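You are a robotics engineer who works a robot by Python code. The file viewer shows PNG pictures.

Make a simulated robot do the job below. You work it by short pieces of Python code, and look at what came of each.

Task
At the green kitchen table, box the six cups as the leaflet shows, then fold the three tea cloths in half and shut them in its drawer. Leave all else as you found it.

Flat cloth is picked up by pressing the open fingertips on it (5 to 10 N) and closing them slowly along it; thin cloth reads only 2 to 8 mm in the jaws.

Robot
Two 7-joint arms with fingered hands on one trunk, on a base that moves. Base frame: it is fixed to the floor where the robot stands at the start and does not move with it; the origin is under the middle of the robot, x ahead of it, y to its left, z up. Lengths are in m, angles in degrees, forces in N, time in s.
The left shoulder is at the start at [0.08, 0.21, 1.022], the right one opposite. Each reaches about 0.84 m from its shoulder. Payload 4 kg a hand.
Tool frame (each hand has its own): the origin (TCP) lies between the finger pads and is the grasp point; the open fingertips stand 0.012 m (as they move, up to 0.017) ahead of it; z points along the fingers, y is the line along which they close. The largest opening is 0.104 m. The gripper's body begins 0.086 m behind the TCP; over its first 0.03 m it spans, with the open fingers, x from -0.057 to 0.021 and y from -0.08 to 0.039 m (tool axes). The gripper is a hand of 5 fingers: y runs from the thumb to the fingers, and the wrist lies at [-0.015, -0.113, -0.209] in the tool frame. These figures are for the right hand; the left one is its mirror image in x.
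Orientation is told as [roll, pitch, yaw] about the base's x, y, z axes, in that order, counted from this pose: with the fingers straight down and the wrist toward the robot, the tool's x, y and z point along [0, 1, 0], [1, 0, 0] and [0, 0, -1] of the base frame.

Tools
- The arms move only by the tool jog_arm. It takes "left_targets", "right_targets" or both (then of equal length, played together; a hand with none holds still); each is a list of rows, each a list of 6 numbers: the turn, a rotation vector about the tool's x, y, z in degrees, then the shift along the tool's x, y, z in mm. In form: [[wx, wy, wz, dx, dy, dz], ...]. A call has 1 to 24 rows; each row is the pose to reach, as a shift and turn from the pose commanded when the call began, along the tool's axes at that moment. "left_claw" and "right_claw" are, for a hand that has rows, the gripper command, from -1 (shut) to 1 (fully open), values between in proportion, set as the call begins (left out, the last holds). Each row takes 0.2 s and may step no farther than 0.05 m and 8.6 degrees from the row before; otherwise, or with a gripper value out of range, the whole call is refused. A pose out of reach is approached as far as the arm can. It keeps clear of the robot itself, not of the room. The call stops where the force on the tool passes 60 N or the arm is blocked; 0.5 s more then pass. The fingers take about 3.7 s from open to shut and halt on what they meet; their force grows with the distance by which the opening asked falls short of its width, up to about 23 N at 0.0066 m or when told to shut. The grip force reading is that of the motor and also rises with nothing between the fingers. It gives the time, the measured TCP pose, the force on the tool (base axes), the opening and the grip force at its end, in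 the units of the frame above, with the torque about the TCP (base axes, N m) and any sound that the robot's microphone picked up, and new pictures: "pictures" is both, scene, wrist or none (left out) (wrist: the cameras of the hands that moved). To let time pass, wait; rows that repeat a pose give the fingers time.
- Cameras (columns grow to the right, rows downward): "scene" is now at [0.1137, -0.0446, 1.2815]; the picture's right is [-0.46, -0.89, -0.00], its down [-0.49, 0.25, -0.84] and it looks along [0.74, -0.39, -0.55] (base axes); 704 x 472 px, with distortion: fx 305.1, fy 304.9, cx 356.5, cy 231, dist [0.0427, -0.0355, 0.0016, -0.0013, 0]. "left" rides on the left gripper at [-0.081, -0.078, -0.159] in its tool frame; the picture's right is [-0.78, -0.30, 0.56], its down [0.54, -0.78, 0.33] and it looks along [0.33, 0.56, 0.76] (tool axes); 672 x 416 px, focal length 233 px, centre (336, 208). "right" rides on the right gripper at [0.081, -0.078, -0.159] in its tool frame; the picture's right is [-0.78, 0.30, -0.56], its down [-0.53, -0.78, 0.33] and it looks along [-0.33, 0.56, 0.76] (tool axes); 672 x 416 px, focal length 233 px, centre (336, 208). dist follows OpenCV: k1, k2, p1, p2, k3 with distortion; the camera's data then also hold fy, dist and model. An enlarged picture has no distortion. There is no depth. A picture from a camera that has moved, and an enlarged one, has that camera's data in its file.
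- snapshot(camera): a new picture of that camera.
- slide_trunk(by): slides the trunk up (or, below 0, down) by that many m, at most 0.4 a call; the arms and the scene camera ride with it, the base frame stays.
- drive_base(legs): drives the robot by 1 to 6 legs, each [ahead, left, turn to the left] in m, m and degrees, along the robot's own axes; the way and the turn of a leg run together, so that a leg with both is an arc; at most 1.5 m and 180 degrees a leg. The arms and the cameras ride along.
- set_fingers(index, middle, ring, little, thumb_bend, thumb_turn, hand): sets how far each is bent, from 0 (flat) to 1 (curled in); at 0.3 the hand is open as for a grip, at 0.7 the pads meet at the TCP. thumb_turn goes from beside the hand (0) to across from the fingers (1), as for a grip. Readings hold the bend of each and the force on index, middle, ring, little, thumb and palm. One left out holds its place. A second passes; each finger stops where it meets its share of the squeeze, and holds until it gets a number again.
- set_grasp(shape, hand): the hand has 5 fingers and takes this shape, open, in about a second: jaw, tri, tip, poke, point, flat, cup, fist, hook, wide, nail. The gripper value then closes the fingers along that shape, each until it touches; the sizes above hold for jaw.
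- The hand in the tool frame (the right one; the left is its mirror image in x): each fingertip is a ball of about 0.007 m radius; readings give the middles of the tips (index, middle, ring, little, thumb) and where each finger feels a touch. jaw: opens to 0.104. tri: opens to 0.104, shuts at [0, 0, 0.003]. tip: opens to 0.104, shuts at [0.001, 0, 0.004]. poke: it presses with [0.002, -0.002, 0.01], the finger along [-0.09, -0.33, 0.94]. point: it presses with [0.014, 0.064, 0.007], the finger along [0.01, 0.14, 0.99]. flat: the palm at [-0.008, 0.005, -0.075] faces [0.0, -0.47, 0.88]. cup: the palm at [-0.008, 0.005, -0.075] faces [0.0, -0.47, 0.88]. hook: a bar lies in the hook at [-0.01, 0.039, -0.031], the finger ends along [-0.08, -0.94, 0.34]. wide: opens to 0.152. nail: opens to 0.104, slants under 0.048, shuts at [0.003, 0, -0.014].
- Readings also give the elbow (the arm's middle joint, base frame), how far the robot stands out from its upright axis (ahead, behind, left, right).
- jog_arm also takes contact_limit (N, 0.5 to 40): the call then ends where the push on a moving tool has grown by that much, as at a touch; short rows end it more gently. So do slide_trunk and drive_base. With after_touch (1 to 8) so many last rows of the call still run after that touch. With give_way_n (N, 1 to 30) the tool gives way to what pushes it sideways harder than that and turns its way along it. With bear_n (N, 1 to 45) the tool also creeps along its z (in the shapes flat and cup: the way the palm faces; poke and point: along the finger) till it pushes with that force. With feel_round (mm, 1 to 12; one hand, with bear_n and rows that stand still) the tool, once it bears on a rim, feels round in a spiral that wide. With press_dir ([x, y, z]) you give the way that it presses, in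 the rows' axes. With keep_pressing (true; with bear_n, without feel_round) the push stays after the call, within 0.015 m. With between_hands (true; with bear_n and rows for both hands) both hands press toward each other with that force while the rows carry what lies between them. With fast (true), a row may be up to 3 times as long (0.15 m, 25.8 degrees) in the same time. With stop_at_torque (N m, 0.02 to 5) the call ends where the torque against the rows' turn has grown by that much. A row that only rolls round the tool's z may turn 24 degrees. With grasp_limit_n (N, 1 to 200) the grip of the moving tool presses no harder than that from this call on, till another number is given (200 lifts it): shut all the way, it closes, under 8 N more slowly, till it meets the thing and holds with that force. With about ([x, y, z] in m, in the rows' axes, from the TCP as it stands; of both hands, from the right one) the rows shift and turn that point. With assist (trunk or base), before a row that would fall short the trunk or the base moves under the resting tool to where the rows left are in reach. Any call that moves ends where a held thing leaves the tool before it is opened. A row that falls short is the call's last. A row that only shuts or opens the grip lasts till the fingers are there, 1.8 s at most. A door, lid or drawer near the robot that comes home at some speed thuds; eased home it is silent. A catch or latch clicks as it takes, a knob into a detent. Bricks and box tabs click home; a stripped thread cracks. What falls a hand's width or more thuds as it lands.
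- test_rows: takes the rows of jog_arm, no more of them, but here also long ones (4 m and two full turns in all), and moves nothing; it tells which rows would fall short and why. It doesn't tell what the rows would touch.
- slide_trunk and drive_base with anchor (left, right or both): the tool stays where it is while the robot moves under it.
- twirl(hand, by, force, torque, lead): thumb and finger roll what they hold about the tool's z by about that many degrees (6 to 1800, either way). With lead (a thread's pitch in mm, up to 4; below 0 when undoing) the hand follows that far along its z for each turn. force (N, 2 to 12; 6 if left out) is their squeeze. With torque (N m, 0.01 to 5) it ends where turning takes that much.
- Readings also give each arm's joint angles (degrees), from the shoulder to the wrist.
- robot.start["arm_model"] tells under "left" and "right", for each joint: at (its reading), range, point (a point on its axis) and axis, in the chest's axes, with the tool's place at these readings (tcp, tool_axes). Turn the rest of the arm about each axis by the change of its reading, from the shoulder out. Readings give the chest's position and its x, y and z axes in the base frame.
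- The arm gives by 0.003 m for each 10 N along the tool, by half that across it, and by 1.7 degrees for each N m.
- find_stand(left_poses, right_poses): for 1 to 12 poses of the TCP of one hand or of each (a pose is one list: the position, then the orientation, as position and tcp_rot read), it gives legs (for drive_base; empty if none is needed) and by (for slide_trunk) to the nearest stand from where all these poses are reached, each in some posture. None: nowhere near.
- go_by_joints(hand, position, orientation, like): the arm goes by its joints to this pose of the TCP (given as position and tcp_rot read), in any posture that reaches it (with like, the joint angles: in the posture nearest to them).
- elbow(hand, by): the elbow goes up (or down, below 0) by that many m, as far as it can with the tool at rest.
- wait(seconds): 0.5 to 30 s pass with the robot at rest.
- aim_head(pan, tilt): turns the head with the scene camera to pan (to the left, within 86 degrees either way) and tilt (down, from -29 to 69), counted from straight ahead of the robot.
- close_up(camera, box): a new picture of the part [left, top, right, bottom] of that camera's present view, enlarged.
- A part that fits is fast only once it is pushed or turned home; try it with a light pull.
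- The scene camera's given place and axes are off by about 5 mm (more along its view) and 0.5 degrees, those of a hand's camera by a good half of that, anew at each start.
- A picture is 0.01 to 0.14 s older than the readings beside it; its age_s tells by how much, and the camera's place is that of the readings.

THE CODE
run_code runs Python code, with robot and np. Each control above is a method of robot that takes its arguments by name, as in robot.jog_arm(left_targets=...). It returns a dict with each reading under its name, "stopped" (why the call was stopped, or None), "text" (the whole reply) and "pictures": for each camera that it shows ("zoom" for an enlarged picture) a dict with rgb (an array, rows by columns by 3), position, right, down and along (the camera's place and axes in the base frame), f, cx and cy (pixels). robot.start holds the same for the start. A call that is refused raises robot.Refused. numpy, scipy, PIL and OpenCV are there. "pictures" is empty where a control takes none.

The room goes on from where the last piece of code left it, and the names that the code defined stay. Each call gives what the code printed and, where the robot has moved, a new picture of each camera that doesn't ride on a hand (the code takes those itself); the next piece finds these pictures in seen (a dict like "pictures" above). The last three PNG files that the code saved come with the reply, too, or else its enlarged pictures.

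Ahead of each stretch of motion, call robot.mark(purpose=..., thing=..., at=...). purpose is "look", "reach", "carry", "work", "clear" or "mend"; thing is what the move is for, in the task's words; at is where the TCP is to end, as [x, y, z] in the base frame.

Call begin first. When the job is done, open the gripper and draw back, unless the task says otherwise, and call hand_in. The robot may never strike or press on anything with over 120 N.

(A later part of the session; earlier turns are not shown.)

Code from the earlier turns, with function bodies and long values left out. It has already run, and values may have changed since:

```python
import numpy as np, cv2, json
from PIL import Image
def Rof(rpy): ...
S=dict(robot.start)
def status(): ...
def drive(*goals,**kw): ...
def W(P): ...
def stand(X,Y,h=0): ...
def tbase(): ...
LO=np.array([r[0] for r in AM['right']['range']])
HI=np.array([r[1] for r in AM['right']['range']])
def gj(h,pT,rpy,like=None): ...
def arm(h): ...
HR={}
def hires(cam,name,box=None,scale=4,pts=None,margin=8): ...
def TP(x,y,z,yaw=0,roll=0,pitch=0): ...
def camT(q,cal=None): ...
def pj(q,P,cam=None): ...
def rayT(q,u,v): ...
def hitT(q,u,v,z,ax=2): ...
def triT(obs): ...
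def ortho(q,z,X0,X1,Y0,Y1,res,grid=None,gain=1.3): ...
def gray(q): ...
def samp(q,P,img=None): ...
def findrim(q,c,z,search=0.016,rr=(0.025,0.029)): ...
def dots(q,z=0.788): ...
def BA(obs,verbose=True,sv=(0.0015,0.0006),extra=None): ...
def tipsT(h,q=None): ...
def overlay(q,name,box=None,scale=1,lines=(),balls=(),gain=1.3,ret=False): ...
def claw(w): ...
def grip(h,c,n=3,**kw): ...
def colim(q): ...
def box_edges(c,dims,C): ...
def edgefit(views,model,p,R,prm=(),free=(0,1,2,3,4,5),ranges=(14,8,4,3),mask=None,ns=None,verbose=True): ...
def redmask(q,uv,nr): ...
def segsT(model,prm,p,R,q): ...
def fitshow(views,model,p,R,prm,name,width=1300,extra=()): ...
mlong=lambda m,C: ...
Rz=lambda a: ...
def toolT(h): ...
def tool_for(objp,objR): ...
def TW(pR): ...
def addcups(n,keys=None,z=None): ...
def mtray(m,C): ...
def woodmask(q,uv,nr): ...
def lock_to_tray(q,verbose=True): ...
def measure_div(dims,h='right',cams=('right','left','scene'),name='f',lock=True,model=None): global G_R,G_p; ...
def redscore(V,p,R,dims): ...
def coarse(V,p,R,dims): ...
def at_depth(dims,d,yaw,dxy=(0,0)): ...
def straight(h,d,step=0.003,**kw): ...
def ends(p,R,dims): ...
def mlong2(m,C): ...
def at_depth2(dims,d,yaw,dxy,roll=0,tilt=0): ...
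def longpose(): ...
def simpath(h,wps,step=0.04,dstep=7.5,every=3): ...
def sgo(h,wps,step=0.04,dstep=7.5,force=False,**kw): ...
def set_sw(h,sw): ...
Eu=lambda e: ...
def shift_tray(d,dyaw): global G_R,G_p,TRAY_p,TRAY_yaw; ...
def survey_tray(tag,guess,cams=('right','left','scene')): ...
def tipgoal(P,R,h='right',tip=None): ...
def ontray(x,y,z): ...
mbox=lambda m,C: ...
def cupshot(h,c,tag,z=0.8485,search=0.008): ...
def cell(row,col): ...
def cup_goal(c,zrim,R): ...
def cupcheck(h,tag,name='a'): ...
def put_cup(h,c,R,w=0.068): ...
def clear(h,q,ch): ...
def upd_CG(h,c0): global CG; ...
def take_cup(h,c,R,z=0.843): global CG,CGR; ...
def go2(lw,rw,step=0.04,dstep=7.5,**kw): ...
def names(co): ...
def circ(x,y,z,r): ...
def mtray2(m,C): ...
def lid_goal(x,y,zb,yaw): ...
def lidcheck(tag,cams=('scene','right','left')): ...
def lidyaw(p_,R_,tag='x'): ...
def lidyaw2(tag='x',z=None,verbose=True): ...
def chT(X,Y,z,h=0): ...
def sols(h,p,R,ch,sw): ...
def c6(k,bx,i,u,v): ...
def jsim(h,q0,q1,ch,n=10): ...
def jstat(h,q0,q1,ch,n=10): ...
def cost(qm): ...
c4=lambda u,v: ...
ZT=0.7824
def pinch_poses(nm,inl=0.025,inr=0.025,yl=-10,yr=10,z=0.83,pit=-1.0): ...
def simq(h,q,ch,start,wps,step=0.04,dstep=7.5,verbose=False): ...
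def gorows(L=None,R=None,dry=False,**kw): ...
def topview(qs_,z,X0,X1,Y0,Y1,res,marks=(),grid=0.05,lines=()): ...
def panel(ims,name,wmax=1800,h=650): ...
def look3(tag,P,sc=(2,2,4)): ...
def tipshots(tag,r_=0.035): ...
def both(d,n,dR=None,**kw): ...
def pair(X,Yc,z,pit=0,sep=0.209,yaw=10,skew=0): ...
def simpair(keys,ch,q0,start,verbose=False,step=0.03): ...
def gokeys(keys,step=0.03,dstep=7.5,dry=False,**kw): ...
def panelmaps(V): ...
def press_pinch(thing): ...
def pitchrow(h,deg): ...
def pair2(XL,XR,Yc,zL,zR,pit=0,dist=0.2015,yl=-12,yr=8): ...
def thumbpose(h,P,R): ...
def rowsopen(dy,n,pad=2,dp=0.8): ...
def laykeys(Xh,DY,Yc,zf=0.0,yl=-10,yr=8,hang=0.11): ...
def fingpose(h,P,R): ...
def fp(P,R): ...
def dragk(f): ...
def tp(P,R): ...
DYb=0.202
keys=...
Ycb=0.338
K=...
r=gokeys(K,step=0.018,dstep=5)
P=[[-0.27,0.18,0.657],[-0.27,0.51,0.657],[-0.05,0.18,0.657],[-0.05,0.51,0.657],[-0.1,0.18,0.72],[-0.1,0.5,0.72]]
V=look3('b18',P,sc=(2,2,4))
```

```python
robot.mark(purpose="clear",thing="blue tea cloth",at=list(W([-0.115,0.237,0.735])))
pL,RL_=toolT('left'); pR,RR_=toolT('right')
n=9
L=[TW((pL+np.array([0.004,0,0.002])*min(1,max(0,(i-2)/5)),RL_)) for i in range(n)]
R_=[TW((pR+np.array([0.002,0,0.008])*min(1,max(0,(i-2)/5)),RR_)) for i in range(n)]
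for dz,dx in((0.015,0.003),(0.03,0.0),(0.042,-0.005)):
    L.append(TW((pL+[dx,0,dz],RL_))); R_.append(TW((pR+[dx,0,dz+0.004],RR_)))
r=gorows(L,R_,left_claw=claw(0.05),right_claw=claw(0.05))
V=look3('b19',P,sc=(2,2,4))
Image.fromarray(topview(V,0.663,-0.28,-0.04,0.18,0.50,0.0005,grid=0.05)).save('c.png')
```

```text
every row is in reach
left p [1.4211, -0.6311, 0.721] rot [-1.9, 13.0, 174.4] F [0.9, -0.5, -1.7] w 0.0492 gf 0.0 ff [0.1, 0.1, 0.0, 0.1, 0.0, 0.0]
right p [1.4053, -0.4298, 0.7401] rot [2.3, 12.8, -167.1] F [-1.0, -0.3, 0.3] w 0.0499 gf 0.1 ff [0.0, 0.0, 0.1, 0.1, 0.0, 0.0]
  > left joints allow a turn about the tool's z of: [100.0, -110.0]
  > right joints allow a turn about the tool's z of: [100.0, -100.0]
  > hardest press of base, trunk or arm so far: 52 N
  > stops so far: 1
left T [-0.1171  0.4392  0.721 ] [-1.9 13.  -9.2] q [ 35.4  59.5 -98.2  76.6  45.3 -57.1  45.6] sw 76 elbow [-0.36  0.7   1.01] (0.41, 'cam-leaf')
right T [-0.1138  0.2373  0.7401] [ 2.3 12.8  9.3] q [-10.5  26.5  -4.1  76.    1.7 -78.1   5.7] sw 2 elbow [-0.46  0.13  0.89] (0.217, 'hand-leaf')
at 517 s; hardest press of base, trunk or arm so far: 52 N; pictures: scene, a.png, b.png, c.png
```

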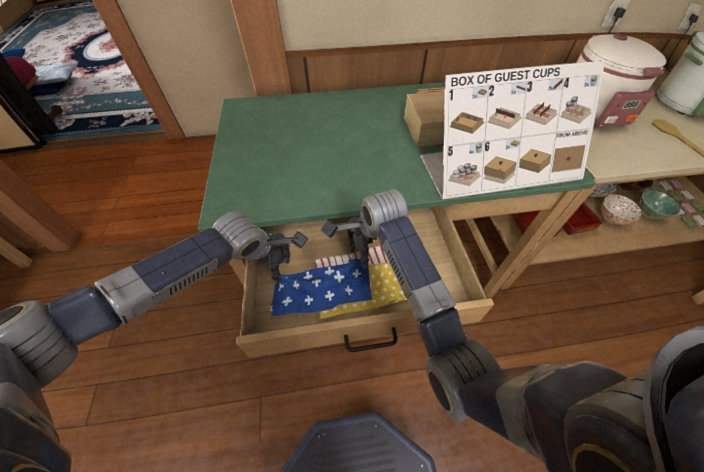

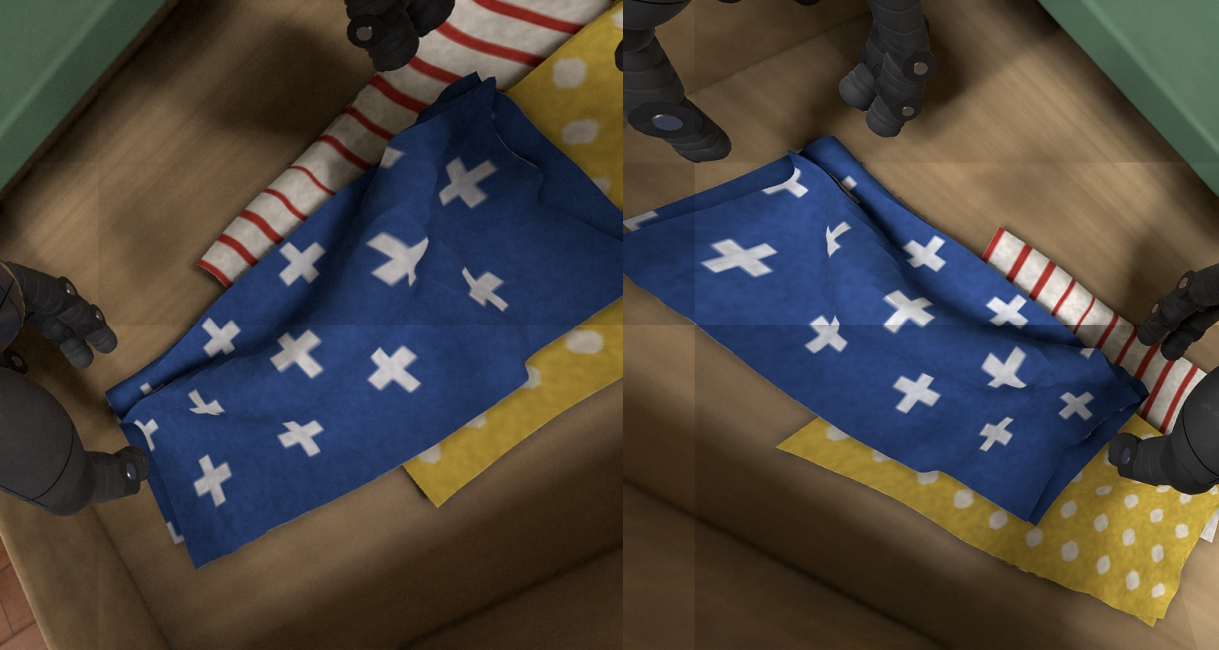

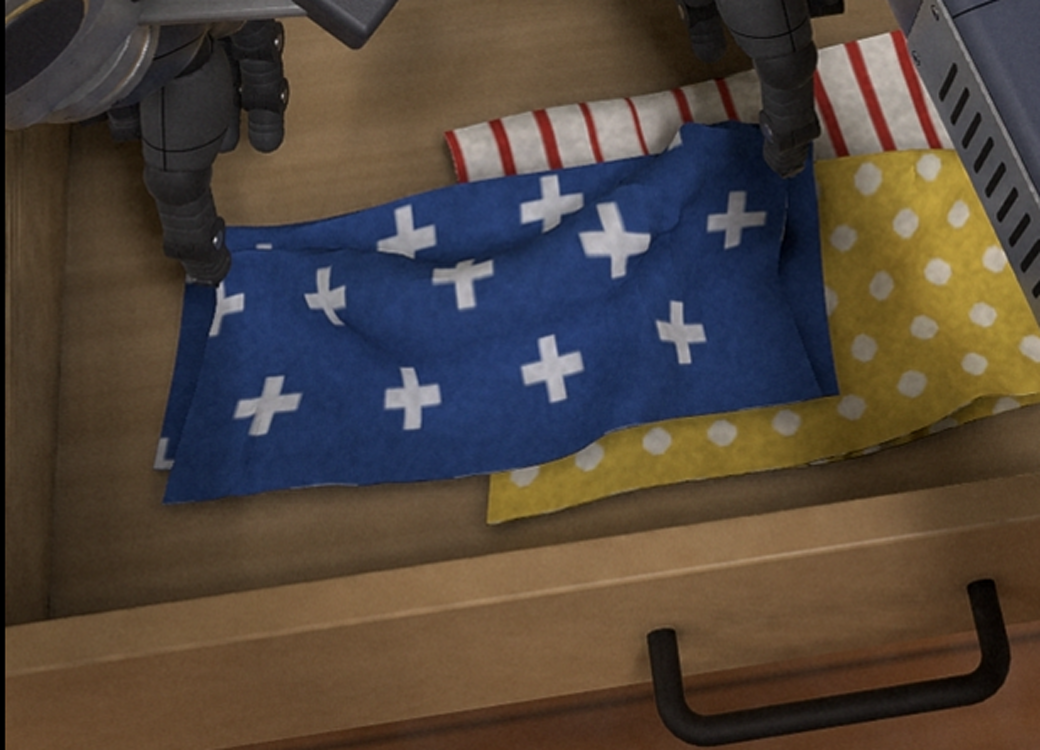

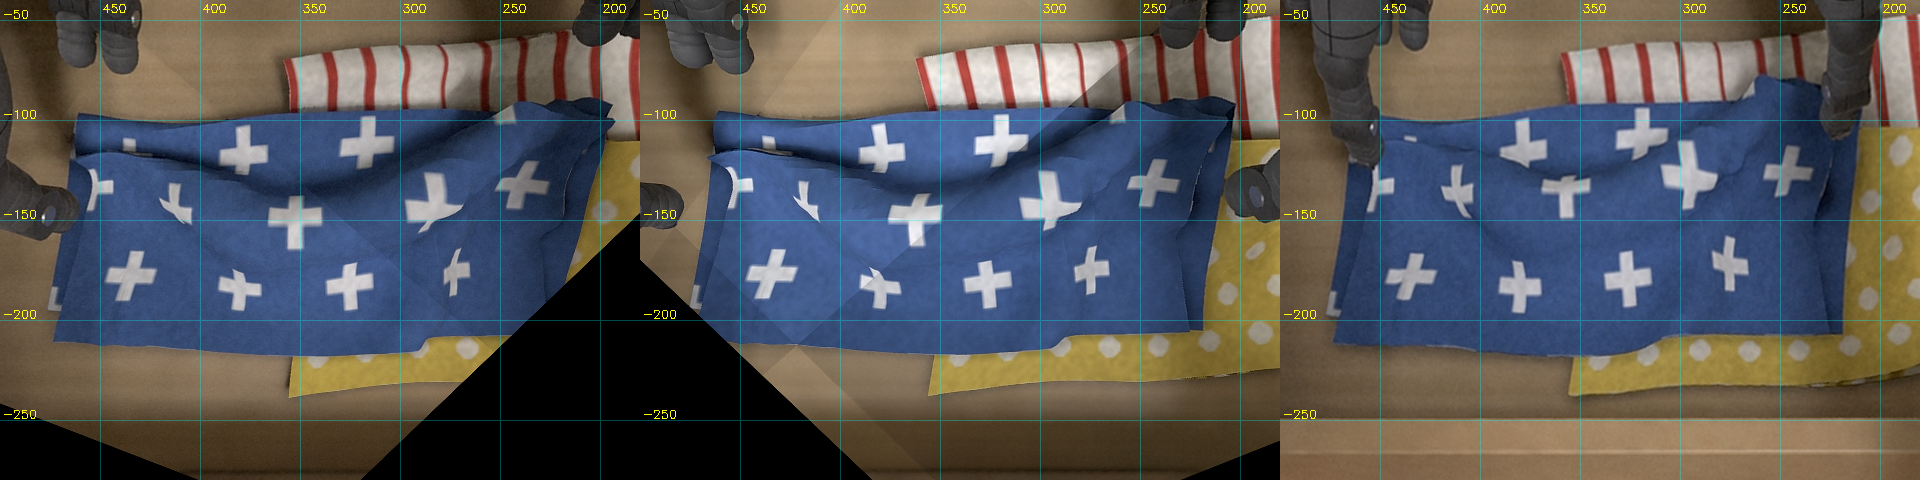

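```python
bx,by,bh=tbase(); print(bx,by,bh)
for h,i in(('left',0),('right',1)):
  for zc in(1.162,1.08):
    for yaw in((-25,-10) if h=='left' else (0,15)):
      for p0_,p1_ in((-15,-32),(-25,-32)):
        st=(toolT(h)[0]+np.array([0,0,zc-1.162+ (0.08 if zc<1.1 else 0)]),toolT(h)[1])
        ks=[(np.array([-0.2,0.245,0.83]),Rof([0,-10,yaw])),(np.array([-0.385,0.245,0.80]),Rof([0,p0_,yaw])),(np.array([-0.385,0.245,0.685]),Rof([0,p0_,yaw])),(np.array([-0.03,0.245,0.685]),Rof([0,p1_,yaw]))]
        q,s=simq(h,np.array(S[h+'_joint angles'],float),chT(bx,by,zc),st,ks,step=0.03,verbose=False)
        print(h,zc,yaw,p0_,q.round(),s)
```

```text
-0.6491007300194255 0.32292824634622613 -0.36000000000001364
left 1.162 -25 -15 [   0.   53. -111.   45.  -40.  -33.  130.] {'err': 0.0, 'marg': 17, 'j6': 33, 'jump': 8, 'clear': (0.269, 'hand-leaf')}
left 1.162 -25 -25 [  -0.   54. -114.   45.  -38.  -34.  132.] {'err': 0.0, 'marg': 12, 'j6': 34, 'jump': 8, 'clear': (0.269, 'hand-leaf')}
left 1.162 -10 -15 [ -10.   55. -114.   41.  -17.  -49.  126.] {'err': 0.0, 'marg': 5, 'j6': 49, 'jump': 8, 'clear': (0.258, 'hand-leaf')}
left 1.162 -10 -25 [ -13.   59. -126.   41.   -8.  -50.  133.] {'err': 0.0, 'marg': 2, 'j6': 50, 'jump': 10, 'clear': (0.258, 'hand-leaf')}
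left 1.08 -25 -15 [   6.   67. -119.   63.  -20.  -39.  120.] {'err': 0.0, 'marg': 7, 'j6': 39, 'jump': 13, 'clear': (0.269, 'hand-leaf')}
left 1.08 -25 -25 [   3.   71. -126.   63.  -18.  -41.  127.] {'err': 0.0, 'marg': 4, 'j6': 41, 'jump': 13, 'clear': (0.269, 'hand-leaf')}
left 1.08 -10 -15 [  -2.   66. -116.   61.   -7.  -56.  117.] {'err': 0.0, 'marg': 0, 'j6': 56, 'jump': 19, 'clear': (0.258, 'hand-leaf')}
left 1.08 -10 -25 [  -6.   72. -127.   61.    0.  -57.  125.] {'err': 0.0, 'marg': 1, 'j6': 57, 'jump': 25, 'clear': (0.258, 'hand-leaf')}
right 1.162 0 -15 [-20.  15.   2.  59. -72. -18.  78.] {'err': 0.0, 'marg': 18, 'j6': 18, 'jump': 12, 'clear': (0.217, 'hand-leaf')}
right 1.162 0 -25 [-18.  15.  -1.  59. -72. -19.  79.] {'err': 0.0, 'marg': 19, 'j6': 19, 'jump': 13, 'clear': (0.217, 'hand-leaf')}
right 1.162 15 -15 [-17.  14.   9.  60.  49.  -8. -54.] {'err': 0.0, 'marg': 14, 'j6': 8, 'jump': 17, 'clear': (0.199, 'hand-leaf')}
right 1.162 15 -25 [-27.  15.  24.  60.  55. -10. -64.] {'err': 0.0, 'marg': 5, 'j6': 0, 'jump': 31, 'clear': (0.199, 'hand-leaf')}
right 1.08 0 -15 [-28.  14.  11.  76. -40. -26.  41.] {'err': 0.0, 'marg': 5, 'j6': 26, 'jump': 19, 'clear': (0.217, 'hand-leaf')}
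right 1.08 0 -25 [-29.  14.  12.  76. -40. -26.  40.] {'err': 0.0, 'marg': 8, 'j6': 26, 'jump': 19, 'clear': (0.217, 'hand-leaf')}
right 1.08 15 -15 [-31.  14.  26.  77.  18. -23. -26.] {'err': 0.0, 'marg': 1, 'j6': 23, 'jump': 18, 'clear': (0.199, 'hand-leaf')}
right 1.08 15 -25 [-39.  15.  38.  77.  21. -24. -33.] {'err': 0.0, 'marg': 3, 'j6': 5, 'jump': 18, 'clear': (0.199, 'hand-leaf')}
at 517 s; hardest press of base, trunk or arm so far: 52 N; pictures: none, as the robot has not moved
```

```python
Ph=[[-0.35,0.16,0.69],[-0.35,0.33,0.69],[-0.29,0.16,0.72],[-0.29,0.33,0.72]]
qh=hires('scene','sceneH',pts=Ph,scale=6)
Vh=[HR['lefty31'],HR['righty31'],HR['sceney39b'],qh]
Image.fromarray(np.vstack([topview(Vh,z,-0.36,-0.28,0.16,0.33,0.0004,grid=0.02) for z in(0.69,0.70,0.71)])).save('c.png')
for yaw in(-25,-35):
  for p0_,p1_ in((-20,-42),(-30,-42)):
    ks=[(np.array([-0.2,0.36,0.83]),Rof([0,-5,-15])),(np.array([-0.385,0.265,0.80]),Rof([0,p0_,yaw])),(np.array([-0.385,0.265,0.69]),Rof([0,p0_,yaw])),(np.array([-0.03,0.265,0.69]),Rof([0,p1_,yaw]))]
    q,s=simq('left',np.array(S['left_joint angles'],float),chT(bx,by,1.162),toolT('left'),ks,step=0.03,verbose=(yaw==-25 and p0_==-20))
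    print(yaw,p0_,q.round(),s)
print(LO,HI)
```

```text
0 [-0.133  0.424  0.742] [ -2.  10. -10.] [ 36.  60. -99.  84.  40. -59.  51.] [-0.37  0.71  1.01]
1 [-0.148  0.409  0.762] [ -1.   6. -11.] [  38.   60. -100.   92.   34.  -62.   56.] [-0.37  0.71  1.01]
2 [-0.164  0.395  0.783] [ -1.   3. -12.] [  38.   60. -101.   98.   29.  -65.   60.] [-0.37  0.71  1.01]
3 [-0.179  0.38   0.803] [ -1.  -1. -14.] [  38.   59. -101.  104.   25.  -68.   64.] [-0.37  0.71  1.01]
4 [-0.195  0.365  0.824] [ -0.  -4. -15.] [  37.   59. -102.  110.   20.  -72.   67.] [-0.37  0.71  1.01]
5 [-0.218  0.351  0.827] [ -0.  -6. -16.] [  36.   57. -105.  114.   14.  -75.   71.] [-0.37  0.7   1.  ]
6 [-0.244  0.337  0.823] [ -0.  -9. -17.] [  35.   54. -109.  117.    7.  -77.   75.] [-0.38  0.7   0.99]
7 [-0.27   0.324  0.819] [ -0. -11. -19.] [  34.   51. -114.  119.   -1.  -79.   78.] [-0.38  0.69  0.98]
8 [-0.297  0.31   0.814] [ -0. -13. -20.] [  32.   48. -118.  120.   -8.  -82.   81.] [-0.38  0.67  0.97]
9 [-0.323  0.297  0.81 ] [ -0. -15. -22.] [  29.   45. -123.  121.  -15.  -85.   84.] [-0.38  0.66  0.96]
10 [-0.349  0.284  0.806] [ -0. -17. -23.] [  26.   42. -126.  120.  -22.  -89.   87.] [-0.39  0.64  0.94]
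11 [-0.375  0.27   0.802] [ -0. -19. -24.] [  22.   38. -129.  119.  -28.  -92.   89.] [-0.39  0.62  0.93]
12 [-0.385  0.265  0.781] [  0. -20. -25.] [  21.   36. -132.  115.  -31.  -91.   92.] [-0.4   0.62  0.93]
13 [-0.385  0.265  0.752] [  0. -20. -25.] [  21.   36. -135.  110.  -32.  -88.   97.] [-0.4   0.62  0.93]
14 [-0.385  0.265  0.722] [  0. -20. -25.] [  21.   35. -137.  104.  -34.  -85.  101.] [-0.4   0.62  0.92]
15 [-0.385  0.265  0.692] [  0. -20. -25.] [  21.   34. -139.   98.  -35.  -82.  105.] [-0.4   0.61  0.92]
16 [-0.357  0.265  0.69 ] [  0. -22. -25.] [  21.   36. -137.   96.  -36.  -78.  106.] [-0.4   0.62  0.93]
17 [-0.328  0.265  0.69 ] [  0. -24. -25.] [  22.   39. -136.   94.  -36.  -75.  108.] [-0.39  0.62  0.94]
18 [-0.298  0.265  0.69 ] [  0. -25. -25.] [  22.   41. -134.   92.  -37.  -71.  109.] [-0.38  0.63  0.94]
19 [-0.268  0.265  0.69 ] [  0. -27. -25.] [  21.   42. -132.   89.  -37.  -67.  111.] [-0.37  0.63  0.95]
20 [-0.238  0.265  0.69 ] [  0. -29. -25.] [  21.   44. -130.   85.  -38.  -64.  113.] [-0.37  0.63  0.95]
21 [-0.209  0.265  0.69 ] [  0. -31. -25.] [  20.   45. -128.   81.  -40.  -60.  115.] [-0.36  0.63  0.96]
22 [-0.179  0.265  0.69 ] [  0. -33. -25.] [  18.   46. -125.   77.  -42.  -57.  119.] [-0.36  0.62  0.96]
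23 [-0.149  0.265  0.69 ] [  0. -35. -25.] [  17.   47. -123.   72.  -44.  -53.  122.] [-0.35  0.62  0.97]
24 [-0.119  0.265  0.69 ] [  0. -36. -25.] [  14.   48. -121.   66.  -46.  -50.  127.] [-0.35  0.61  0.97]
25 [-0.09   0.265  0.69 ] [  0. -38. -25.] [  11.   49. -119.   59.  -50.  -47.  132.] [-0.34  0.6   0.97]
26 [-0.06   0.265  0.69 ] [  0. -40. -25.] [   8.   49. -117.   52.  -53.  -45.  139.] [-0.34  0.58  0.97]
27 [-0.03   0.265  0.69 ] [  0. -42. -25.] [   3.   50. -116.   43.  -57.  -43.  147.] [-0.33  0.57  0.97]
-25 -20 [   3.   50. -116.   43.  -57.  -43.  147.] {'err': 0.0, 'marg': 8, 'j6': 43, 'jump': 9, 'clear': (0.295, 'hand-leaf')}
-25 -30 [   4.   49. -113.   43.  -59.  -42.  146.] {'err': 0.0, 'marg': 3, 'j6': 42, 'jump': 10, 'clear': (0.295, 'hand-leaf')}
-35 -20 [   7.   51. -116.   41.  -79.  -36.  163.] {'err': 0.0, 'marg': 3, 'j6': 35, 'jump': 11, 'clear': (0.302, 'hand-leaf')}
-35 -30 [  -1.   59. -140.   41.  -55.  -45.  169.] {'err': 0.0198, 'marg': 0, 'j6': 45, 'jump': 10, 'clear': (0.302, 'hand-leaf')}
[-107.  -66. -147.    2. -164. -115. -172.] [107. 124. 147. 147. 164. 115. 172.]
at 517 s; hardest press of base, trunk or arm so far: 52 N; pictures: c.png
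```

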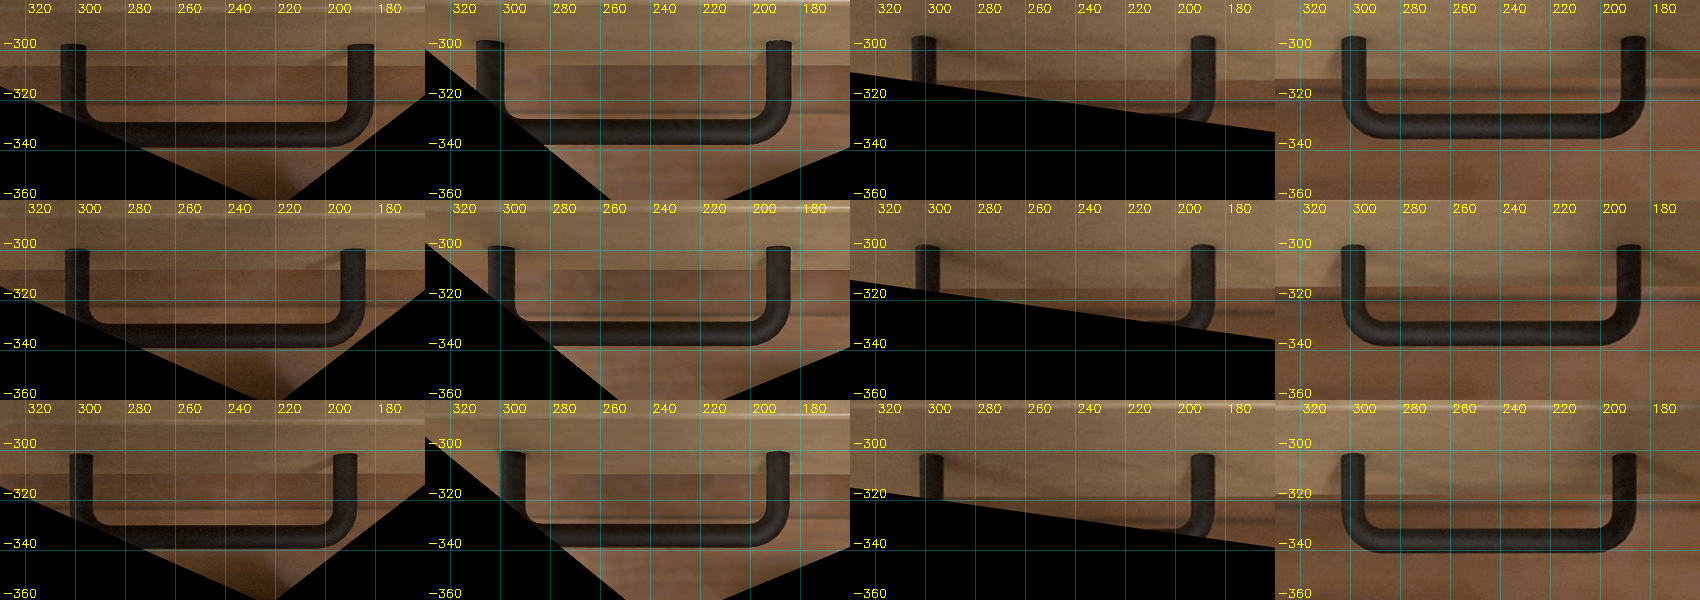

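```python
robot.mark(purpose="reach",thing="drawer handle",at=list(W([-0.378,0.27,0.688])))
kL=[(np.array([-0.135,0.425,0.785]),Rof([0,5,-12])),(np.array([-0.22,0.36,0.825]),Rof([0,-5,-17])),(np.array([-0.355,0.285,0.80]),Rof([0,-13,-25])),(np.array([-0.382,0.272,0.755]),Rof([0,-15,-26])),(np.array([-0.378,0.27,0.688]),Rof([0,-15,-26]))]
kR=[(np.array([-0.125,0.205,0.80]),Rof([0,3,9])),(np.array([-0.16,0.11,0.85]),Rof([0,-8,9])),(np.array([-0.19,0.045,0.87]),Rof([0,-14,9])),(np.array([-0.195,0.03,0.872]),Rof([0,-15,9])),(np.array([-0.2,0.025,0.875]),Rof([0,-15,9]))]
r=gokeys(list(zip(kL,kR)),step=0.03,dry=True)
```

```text
left {'clear': (0.419, 'cam-leaf'), 'err': 0.0, 'margin': 10, 'j6': 59, 'jump': 7, 'sw': 48, 'n': 16, 'ok': False}
right {'clear': (0.216, 'hand-leaf'), 'err': 0.0, 'margin': 29, 'j6': 79, 'jump': 7, 'sw': -2, 'n': 10, 'ok': True}
every row is in reach
at 517 s; hardest press of base, trunk or arm so far: 52 N; pictures: scene
```

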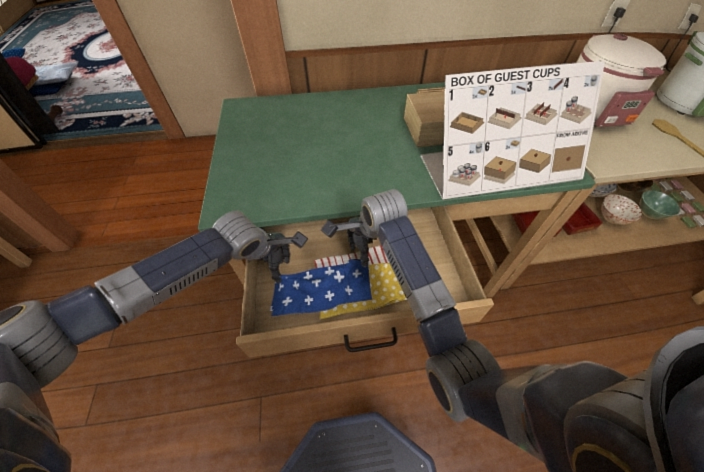

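```python
r=gokeys(list(zip(kL,kR)),step=0.028,left_claw=claw(0.014))
print(tipsT('left'))
P=[[-0.29,0.05,0.657],[-0.29,0.51,0.657],[-0.02,0.05,0.657],[-0.02,0.51,0.657]]
q=hires('scene','sceneD',pts=P,scale=5)
Image.fromarray(q['rgb']).save('a.png')
Image.fromarray(topview([q],0.664,-0.29,-0.01,0.05,0.52,0.0004)).save('b.png')
ql=hires('left','leftD',scale=2); Image.fromarray(ql['rgb']).save('c.png')
```

```text
left {'clear': (0.418, 'cam-leaf'), 'err': 0.0, 'margin': 10, 'j6': 59, 'jump': 7, 'sw': 47, 'n': 17, 'ok': False}
right {'clear': (0.216, 'hand-leaf'), 'err': 0.0, 'margin': 29, 'j6': 79, 'jump': 7, 'sw': -2, 'n': 10, 'ok': True}
every row is in reach
left p [1.6716, -0.4458, 0.6887] rot [0.0, -14.9, 157.4] F [0.5, 1.1, 0.9] w 0.0127 gf 0.1 ff [0.0, 0.0, 0.0, 0.0, 0.1, 0.0]
right p [1.4776, -0.2124, 0.8761] rot [0.0, -14.8, -167.4] F [0.0, -1.1, -0.3] w 0.0499 gf 0.0 ff [0.0, 0.1, 0.0, 0.0, 0.1, 0.0]
  > left joints allow a turn about the tool's z of: [350.0, -90.0]
  > right joints allow a turn about the tool's z of: [250.0, -200.0]
  > hardest press of base, trunk or arm so far: 52 N
  > stops so far: 1
left T [-0.3786  0.2698  0.6887] [  0.  -14.9 -26.2] q [  26.8   34.9 -138.2  100.6  -30.5  -76.4   99.2] sw 47 elbow [-0.41  0.63  0.92] (0.484, 'hand-leaf')
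right T [-0.1994  0.0248  0.8761] [  0.  -14.8   9. ] q [ 17.2   6.4  14.6 118.7  30.4 -82.9 -34. ] sw -2 elbow [-0.56  0.11  0.86] (0.265, 'hand-leaf')
[[-0.3691  0.255   0.6882]
 [-0.3624  0.2707  0.6885]
 [-0.3869  0.3022  0.7395]
 [-0.3839  0.3132  0.7465]
 [-0.391   0.276   0.6816]]
at 522 s; hardest press of base, trunk or arm so far: 52 N; pictures: scene, a.png, b.png, c.png
```

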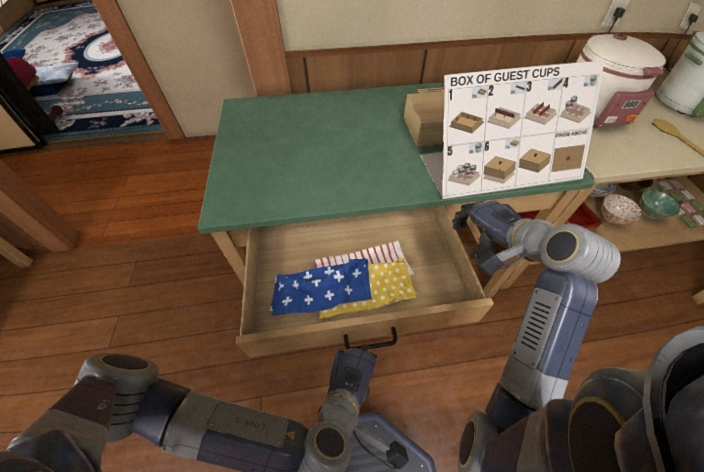

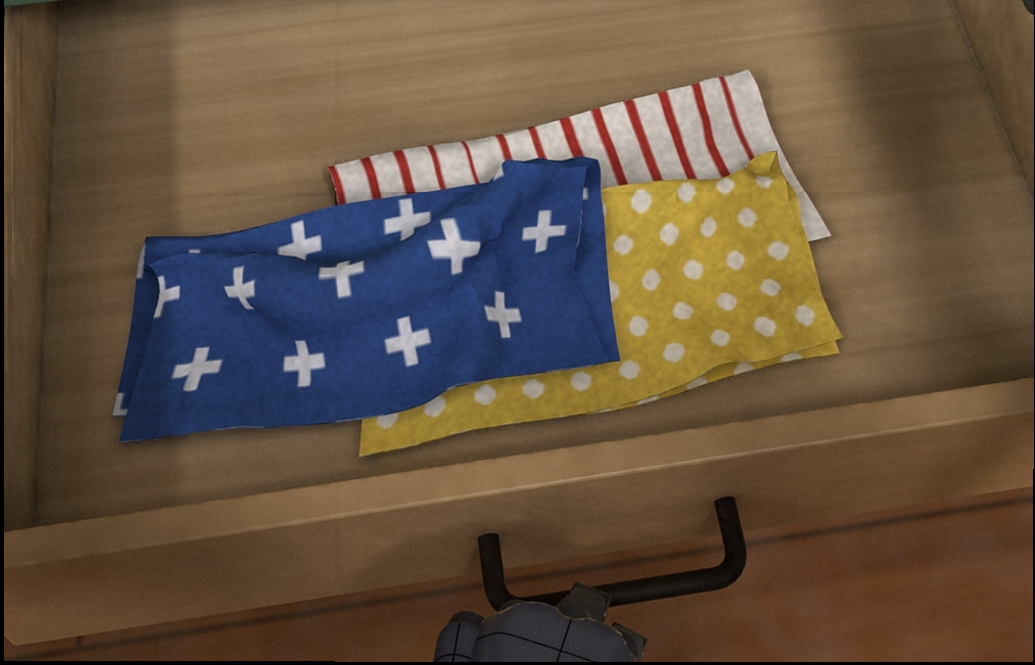

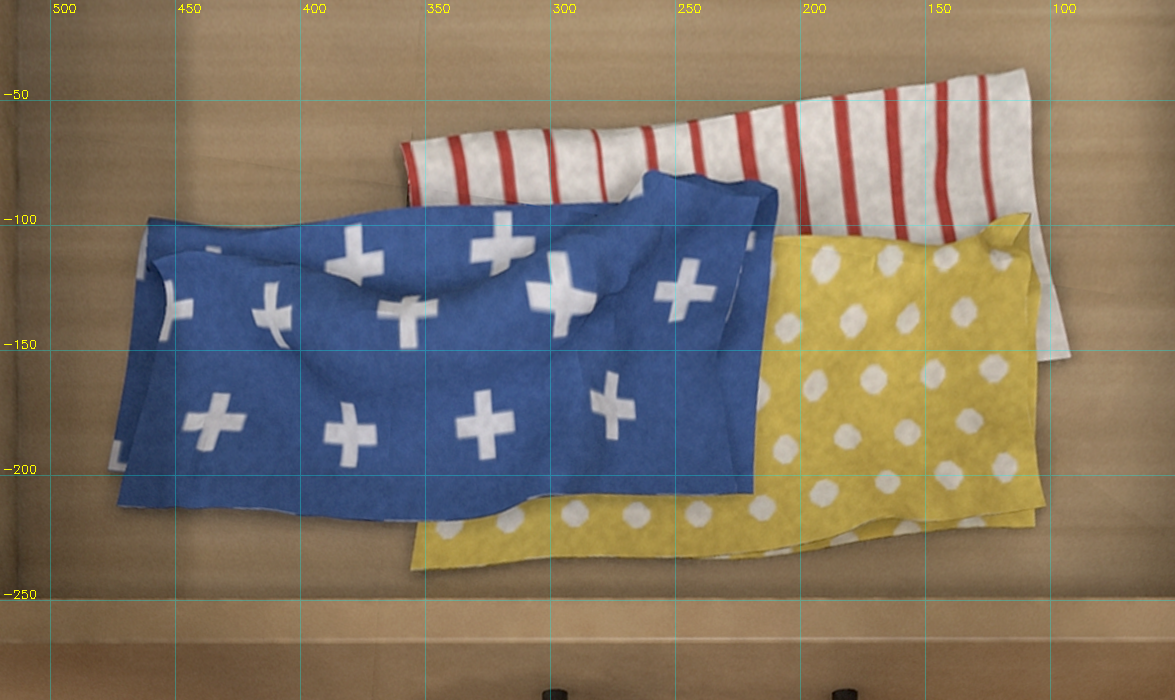

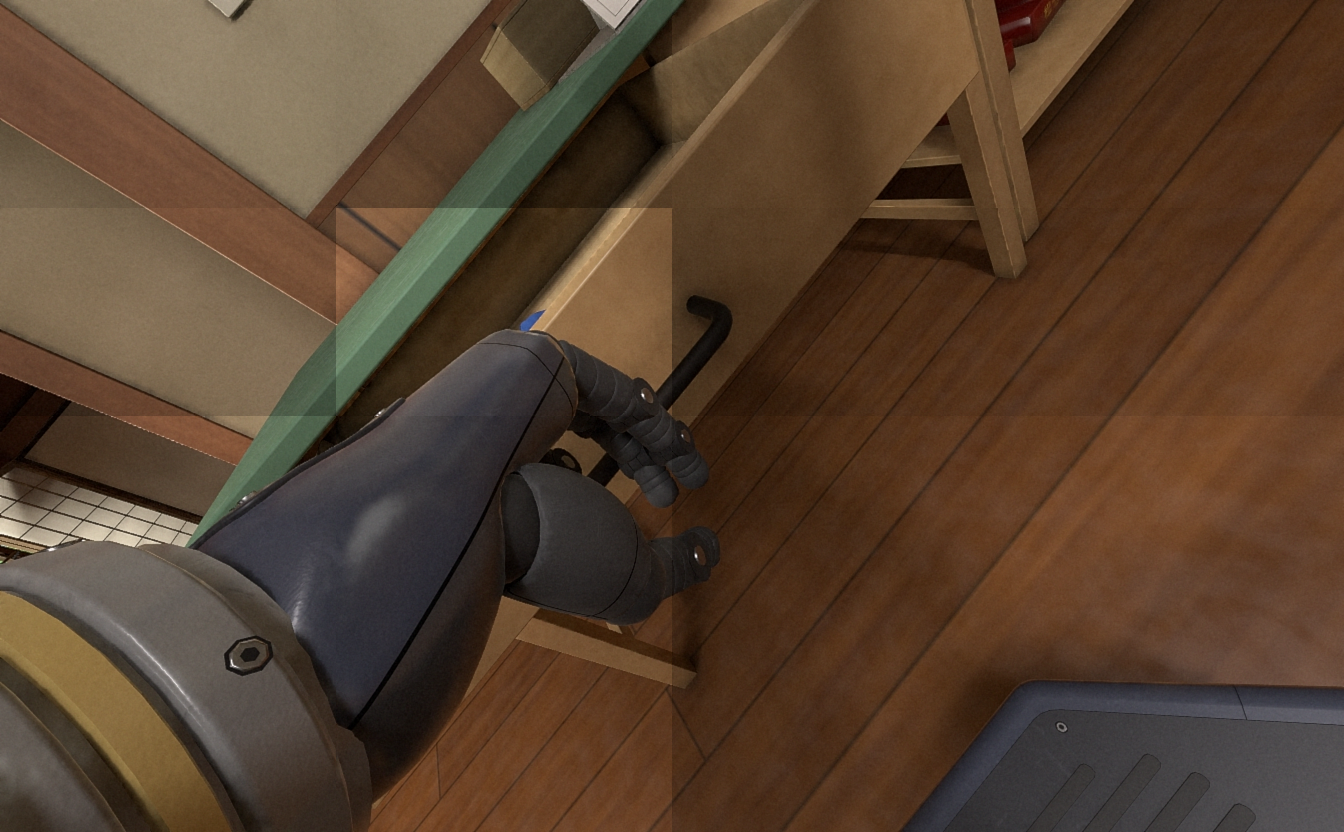

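```python
status()
print(toolT('left'))
print(tipsT('left'))
```

```text
t 521.5 base [1.9449, -0.482, -176.8] out [0.51, 0.27, 0.37, 0.39] chest [1.9428, -0.4838, 1.1623] trunk [-0.538, 0.302] head [-8.1, 52.0]
(array([-0.3786,  0.2698,  0.6887]), array([[ 0.4409,  0.8674,  0.2308],
       [ 0.8976, -0.4261, -0.1134],
       [ 0.    ,  0.2571, -0.9664]]))
[[-0.3691  0.255   0.6882]
 [-0.3624  0.2707  0.6885]
 [-0.3869  0.3022  0.7395]
 [-0.3839  0.3132  0.7465]
 [-0.391   0.276   0.6816]]
at 522 s; hardest press of base, trunk or arm so far: 52 N; pictures: none, as the robot has not moved
```

```python
P=[[-0.35,0.0,0.68],[-0.35,0.5,0.68],[0.05,0.0,0.78],[0.05,0.5,0.78]]
q=hires('scene','sceneD0',pts=P,scale=3)
panel([q],'a',h=800)
wps=[TW(([-0.36,0.27,0.689],Rof([0,-15,-26]))),TW(([-0.07,0.27,0.689],Rof([0,-40,-25]))),TW(([-0.03,0.27,0.689],Rof([0,-40,-25])))]
print(simpath('left',wps,0.02,7.5,3))
R=Rof([0,-40,-25])
for pt in [[0.058,-0.068,-0.129],[-0.024,0.074,-0.129],[0.058,0.074,-0.129],[0.0,0.039,-0.086],[0.057,0.039,-0.086],[-0.021,0.039,-0.086],[-0.081,-0.078,-0.159]]:
    print(pt,(np.array([-0.036,0.27,0.689])+R@np.array(pt)).round(3))
```

```text
2 [-0.32   0.27   0.689] [  0. -18. -26.] [  28.   39. -133.   96.  -31.  -69.  100.] e0.000 sw57 (0.442, 'hand-leaf')
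5 [-0.262  0.27   0.689] [  0. -23. -26.] [  27.   41. -129.   90.  -34.  -61.  103.] e0.000 sw65 (0.405, 'hand-leaf')
8 [-0.204  0.27   0.689] [  0. -28. -25.] [  25.   43. -125.   82.  -39.  -54.  109.] e0.000 sw72 (0.372, 'hand-leaf')
11 [-0.146  0.27   0.689] [  0. -33. -25.] [  21.   44. -120.   72.  -46.  -48.  117.] e0.000 sw77 (0.343, 'hand-leaf')
14 [-0.088  0.27   0.689] [  0. -38. -25.] [  15.   45. -115.   59.  -55.  -44.  130.] e0.000 sw82 (0.319, 'hand-leaf')
17 [-0.03   0.27   0.689] [  0. -40. -25.] [   6.   48. -111.   45.  -60.  -38.  142.] e0.000 sw89 (0.299, 'hand-leaf')
{'clear': (0.299, 'hand-leaf'), 'err': 0.0, 'margin': 11, 'j6': 38, 'jump': 5, 'sw': 89, 'n': 18, 'ok': True}
[0.058, -0.068, -0.129] [-0.134  0.38   0.744]
[-0.024, 0.074, -0.129] [-0.07   0.259  0.835]
[0.058, 0.074, -0.129] [-0.035  0.334  0.835]
[0.0, 0.039, -0.086] [-0.059  0.281  0.78 ]
[0.057, 0.039, -0.086] [-0.035  0.332  0.78 ]
[-0.021, 0.039, -0.086] [-0.068  0.262  0.78 ]
[-0.081, -0.078, -0.159] [-0.217  0.265  0.761]
at 522 s; hardest press of base, trunk or arm so far: 52 N; pictures: a.png
```

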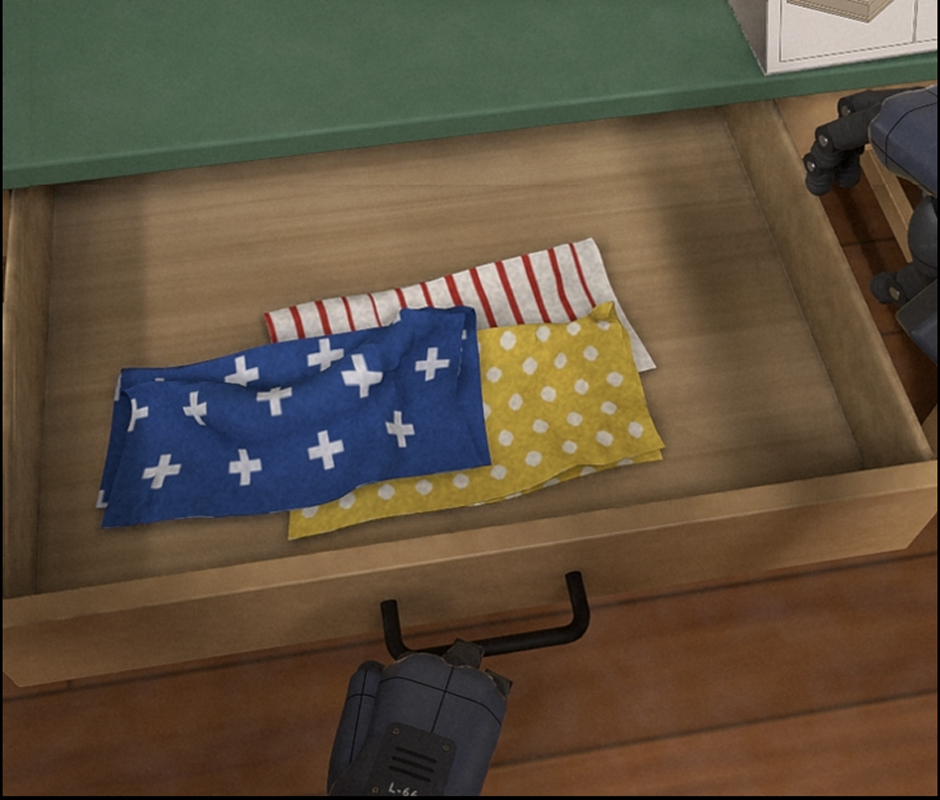

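```python
robot.mark(purpose="work",thing="drawer",at=list(W([-0.036,0.27,0.689])))
xs=[-0.371,-0.363,-0.353,-0.339,-0.321]+list(np.linspace(-0.299,-0.123,9))+[-0.104,-0.089,-0.078,-0.071]
rows=[]
for x in xs:
    f=np.clip((x+0.36)/0.29,0,1)
    rows.append(TW(([x,0.27,0.689],Rof([0,-15-25*f,-26+f]))))
r=gorows(L=rows,R=None,pictures='none')
print(toolT('left')[0])
P=[[-0.15,0.0,0.66],[-0.15,0.5,0.66],[0.05,0.0,0.78],[0.05,0.5,0.78]]
V=[hires('left','leftD1',pts=P,scale=2),hires('scene','sceneD1',pts=P,scale=4)]
panel(V[:1],'a',h=700); panel(V[1:],'b',h=700)
```

```text
every row is in reach
left p [1.3661, -0.4644, 0.6894] rot [0.2, -39.8, 158.4] F [4.6, 1.7, 0.8] w 0.0132 gf 0.0 ff [0.0, 4.5, 0.1, 0.0, 0.1, 0.0]
  > left_touch: [-, [0.0114, 0.0222, 0.0046], -, -, -]
  > left joints allow a turn about the tool's z of: [80.0, -200.0]
  > hardest press of base, trunk or arm so far: 52 N
  > stops so far: 1
left T [-0.0725  0.2694  0.6894] [  0.2 -39.8 -25.2] q [  12.9   46.6 -115.    56.   -56.7  -44.2  134.4] sw 85 elbow [-0.35  0.6   0.96] (0.315, 'hand-leaf')
[-0.0725  0.2694  0.6894]
at 526 s; hardest press of base, trunk or arm so far: 52 N; pictures: scene, a.png, b.png
```

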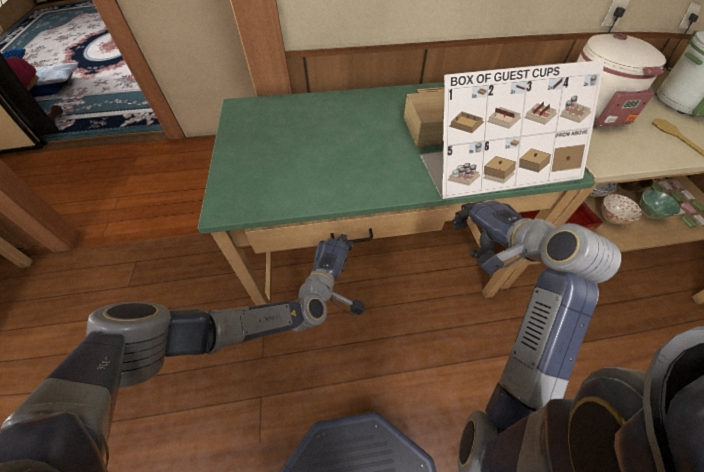

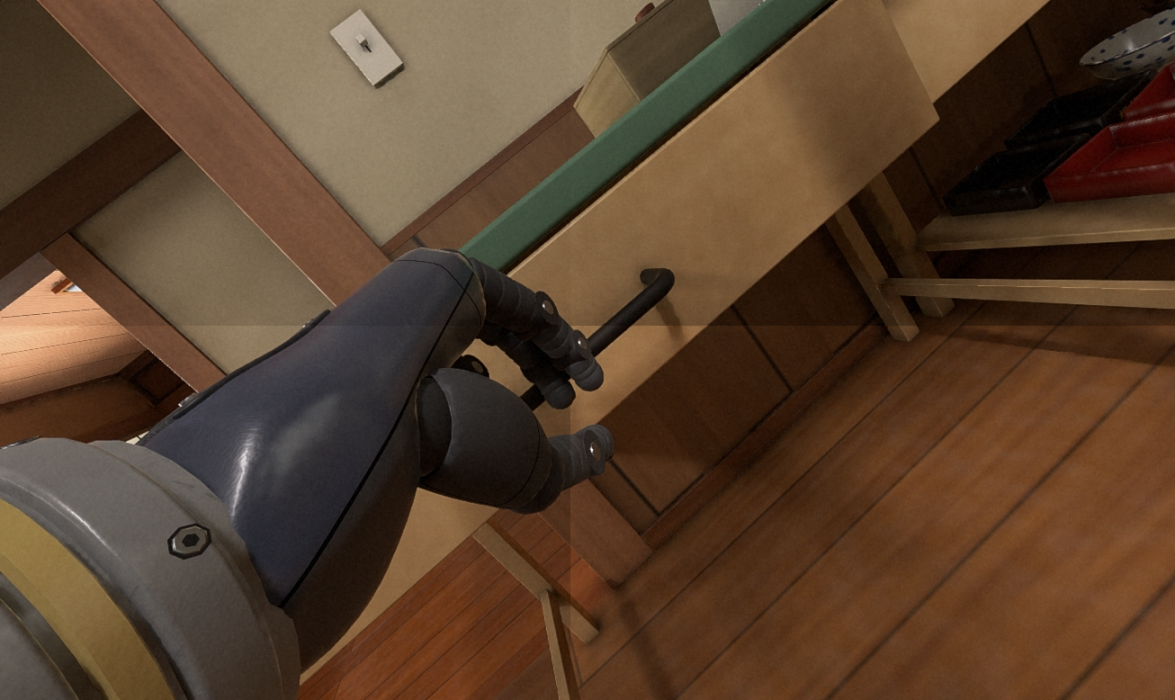

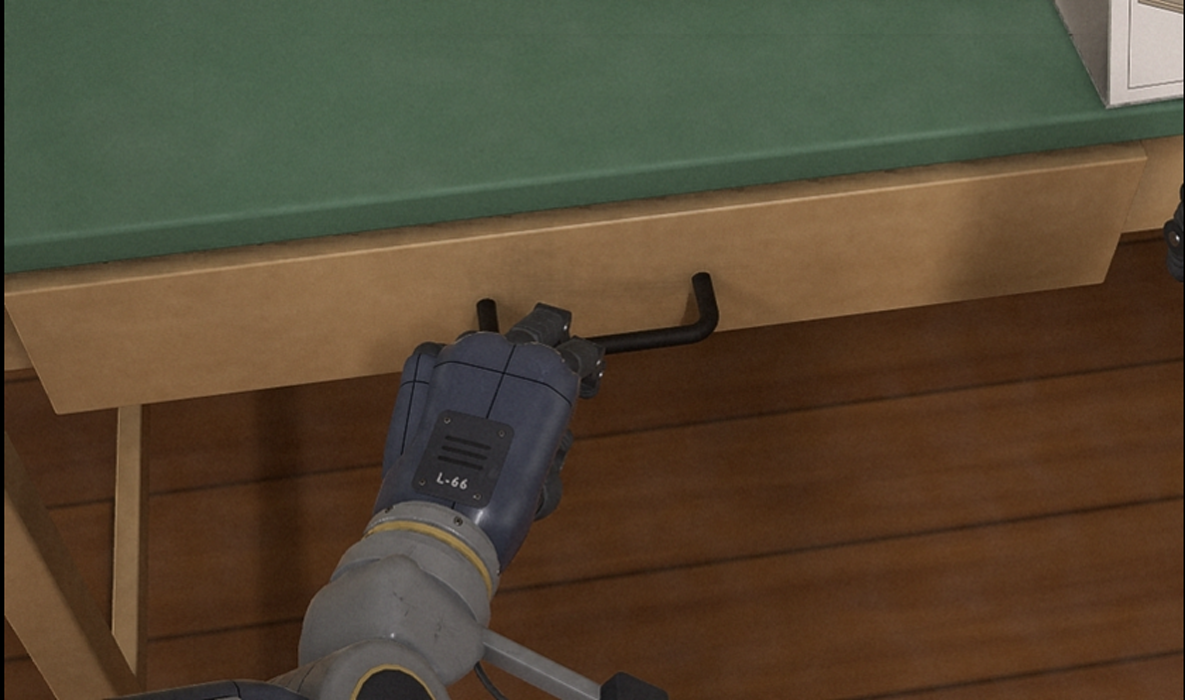

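```python
rows=[TW(([x,0.27,0.689],Rof([0,-40,-25]))) for x in np.arange(-0.067,-0.0305,0.004)]
r=gorows(L=rows,R=None,pictures='none',contact_limit=8)
print(toolT('left')[0]); print(r['text'][:600])
P=[[-0.10,-0.1,0.64],[-0.10,0.6,0.64],[0.05,-0.1,0.78],[0.05,0.6,0.78]]
V=[hires('left','leftD2',pts=P,scale=2),hires('scene','sceneD2',pts=P,scale=4),hires('right','rightD2',pts=P,scale=2)]
panel(V[:1],'a',h=700); panel(V[1:2],'b',h=600); panel(V[2:],'c',h=700)
```

```text
every row is in reach
STOPPED: stopped in row 10 (left hand): the force on the tool changed by as much as was asked; the commanded pose now lies on the row's line, as far along as the tool got
left p [1.3346, -0.4665, 0.6898] rot [-0.3, -40.6, 158.2] F [5.5, -0.8, 1.8] w 0.0125 gf 0.1 ff [0.0, 6.3, 0.0, 0.0, 0.0, 0.1]
  > left_touch: [-, [0.0124, 0.0217, 0.0046], -, -, -]
  > left joints allow a turn about the tool's z of: [60.0, -140.0]
  > heard: thud
  > hardest press of base, trunk or arm so far: 52 N
  > stops so far: 1
  > stopped in row 10 (left hand): the force on the tool changed by as much as was asked; the commanded pose now lies on the row's line, as far along as the tool got
left T [-0.0409  0.2696  0.6898] [ -0.3 -40.6 -25.4] q [   8.7   48.  -112.5   48.1  -60.4  -40.3  141.8] sw 89 elbow [-0.34  0.58  0.97] (0.304, 'hand-leaf')
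[-0.0409  0.2696  0.6898]
time: 528.2
left_position: [1.3346, -0.4665, 0.6898]
left_tcp_rot: [-0.3, -40.6, 158.2]
left_contact_force: [5.5, -0.8, 1.8]
left_torque: [-0.33, -0.27, 0.0]
left_gripper_width: 0.0125
left_grasp_force: 0.1
left_shape: tri
left_bend: [0.65, 0.65, 0.95, 0.96, 0.66, 1.0]
left_finger forces: [0.0, 6.3, 0.0, 0.0, 0.0, 0.1]
left_fingertips: [[-0.0091, 0.0144, 0.0043], [0.0087, 0.013, 0.0039], [0.0254, -0.0079, -0.0547], [0.0366, -0.0083, -0.062], [0.0001, -0.0152, 0.0033]]
left_touch: [-, [0.0124, 0.0217, 0.0046], -, -, -]
left_joint angles: [8.7, 48.0, -112.5, 48.1, -60.4, -40.3, 141.8]
left_elbow
at 528 s; hardest press of base, trunk or arm so far: 52 N; pictures: scene, a.png, b.png, c.png
```

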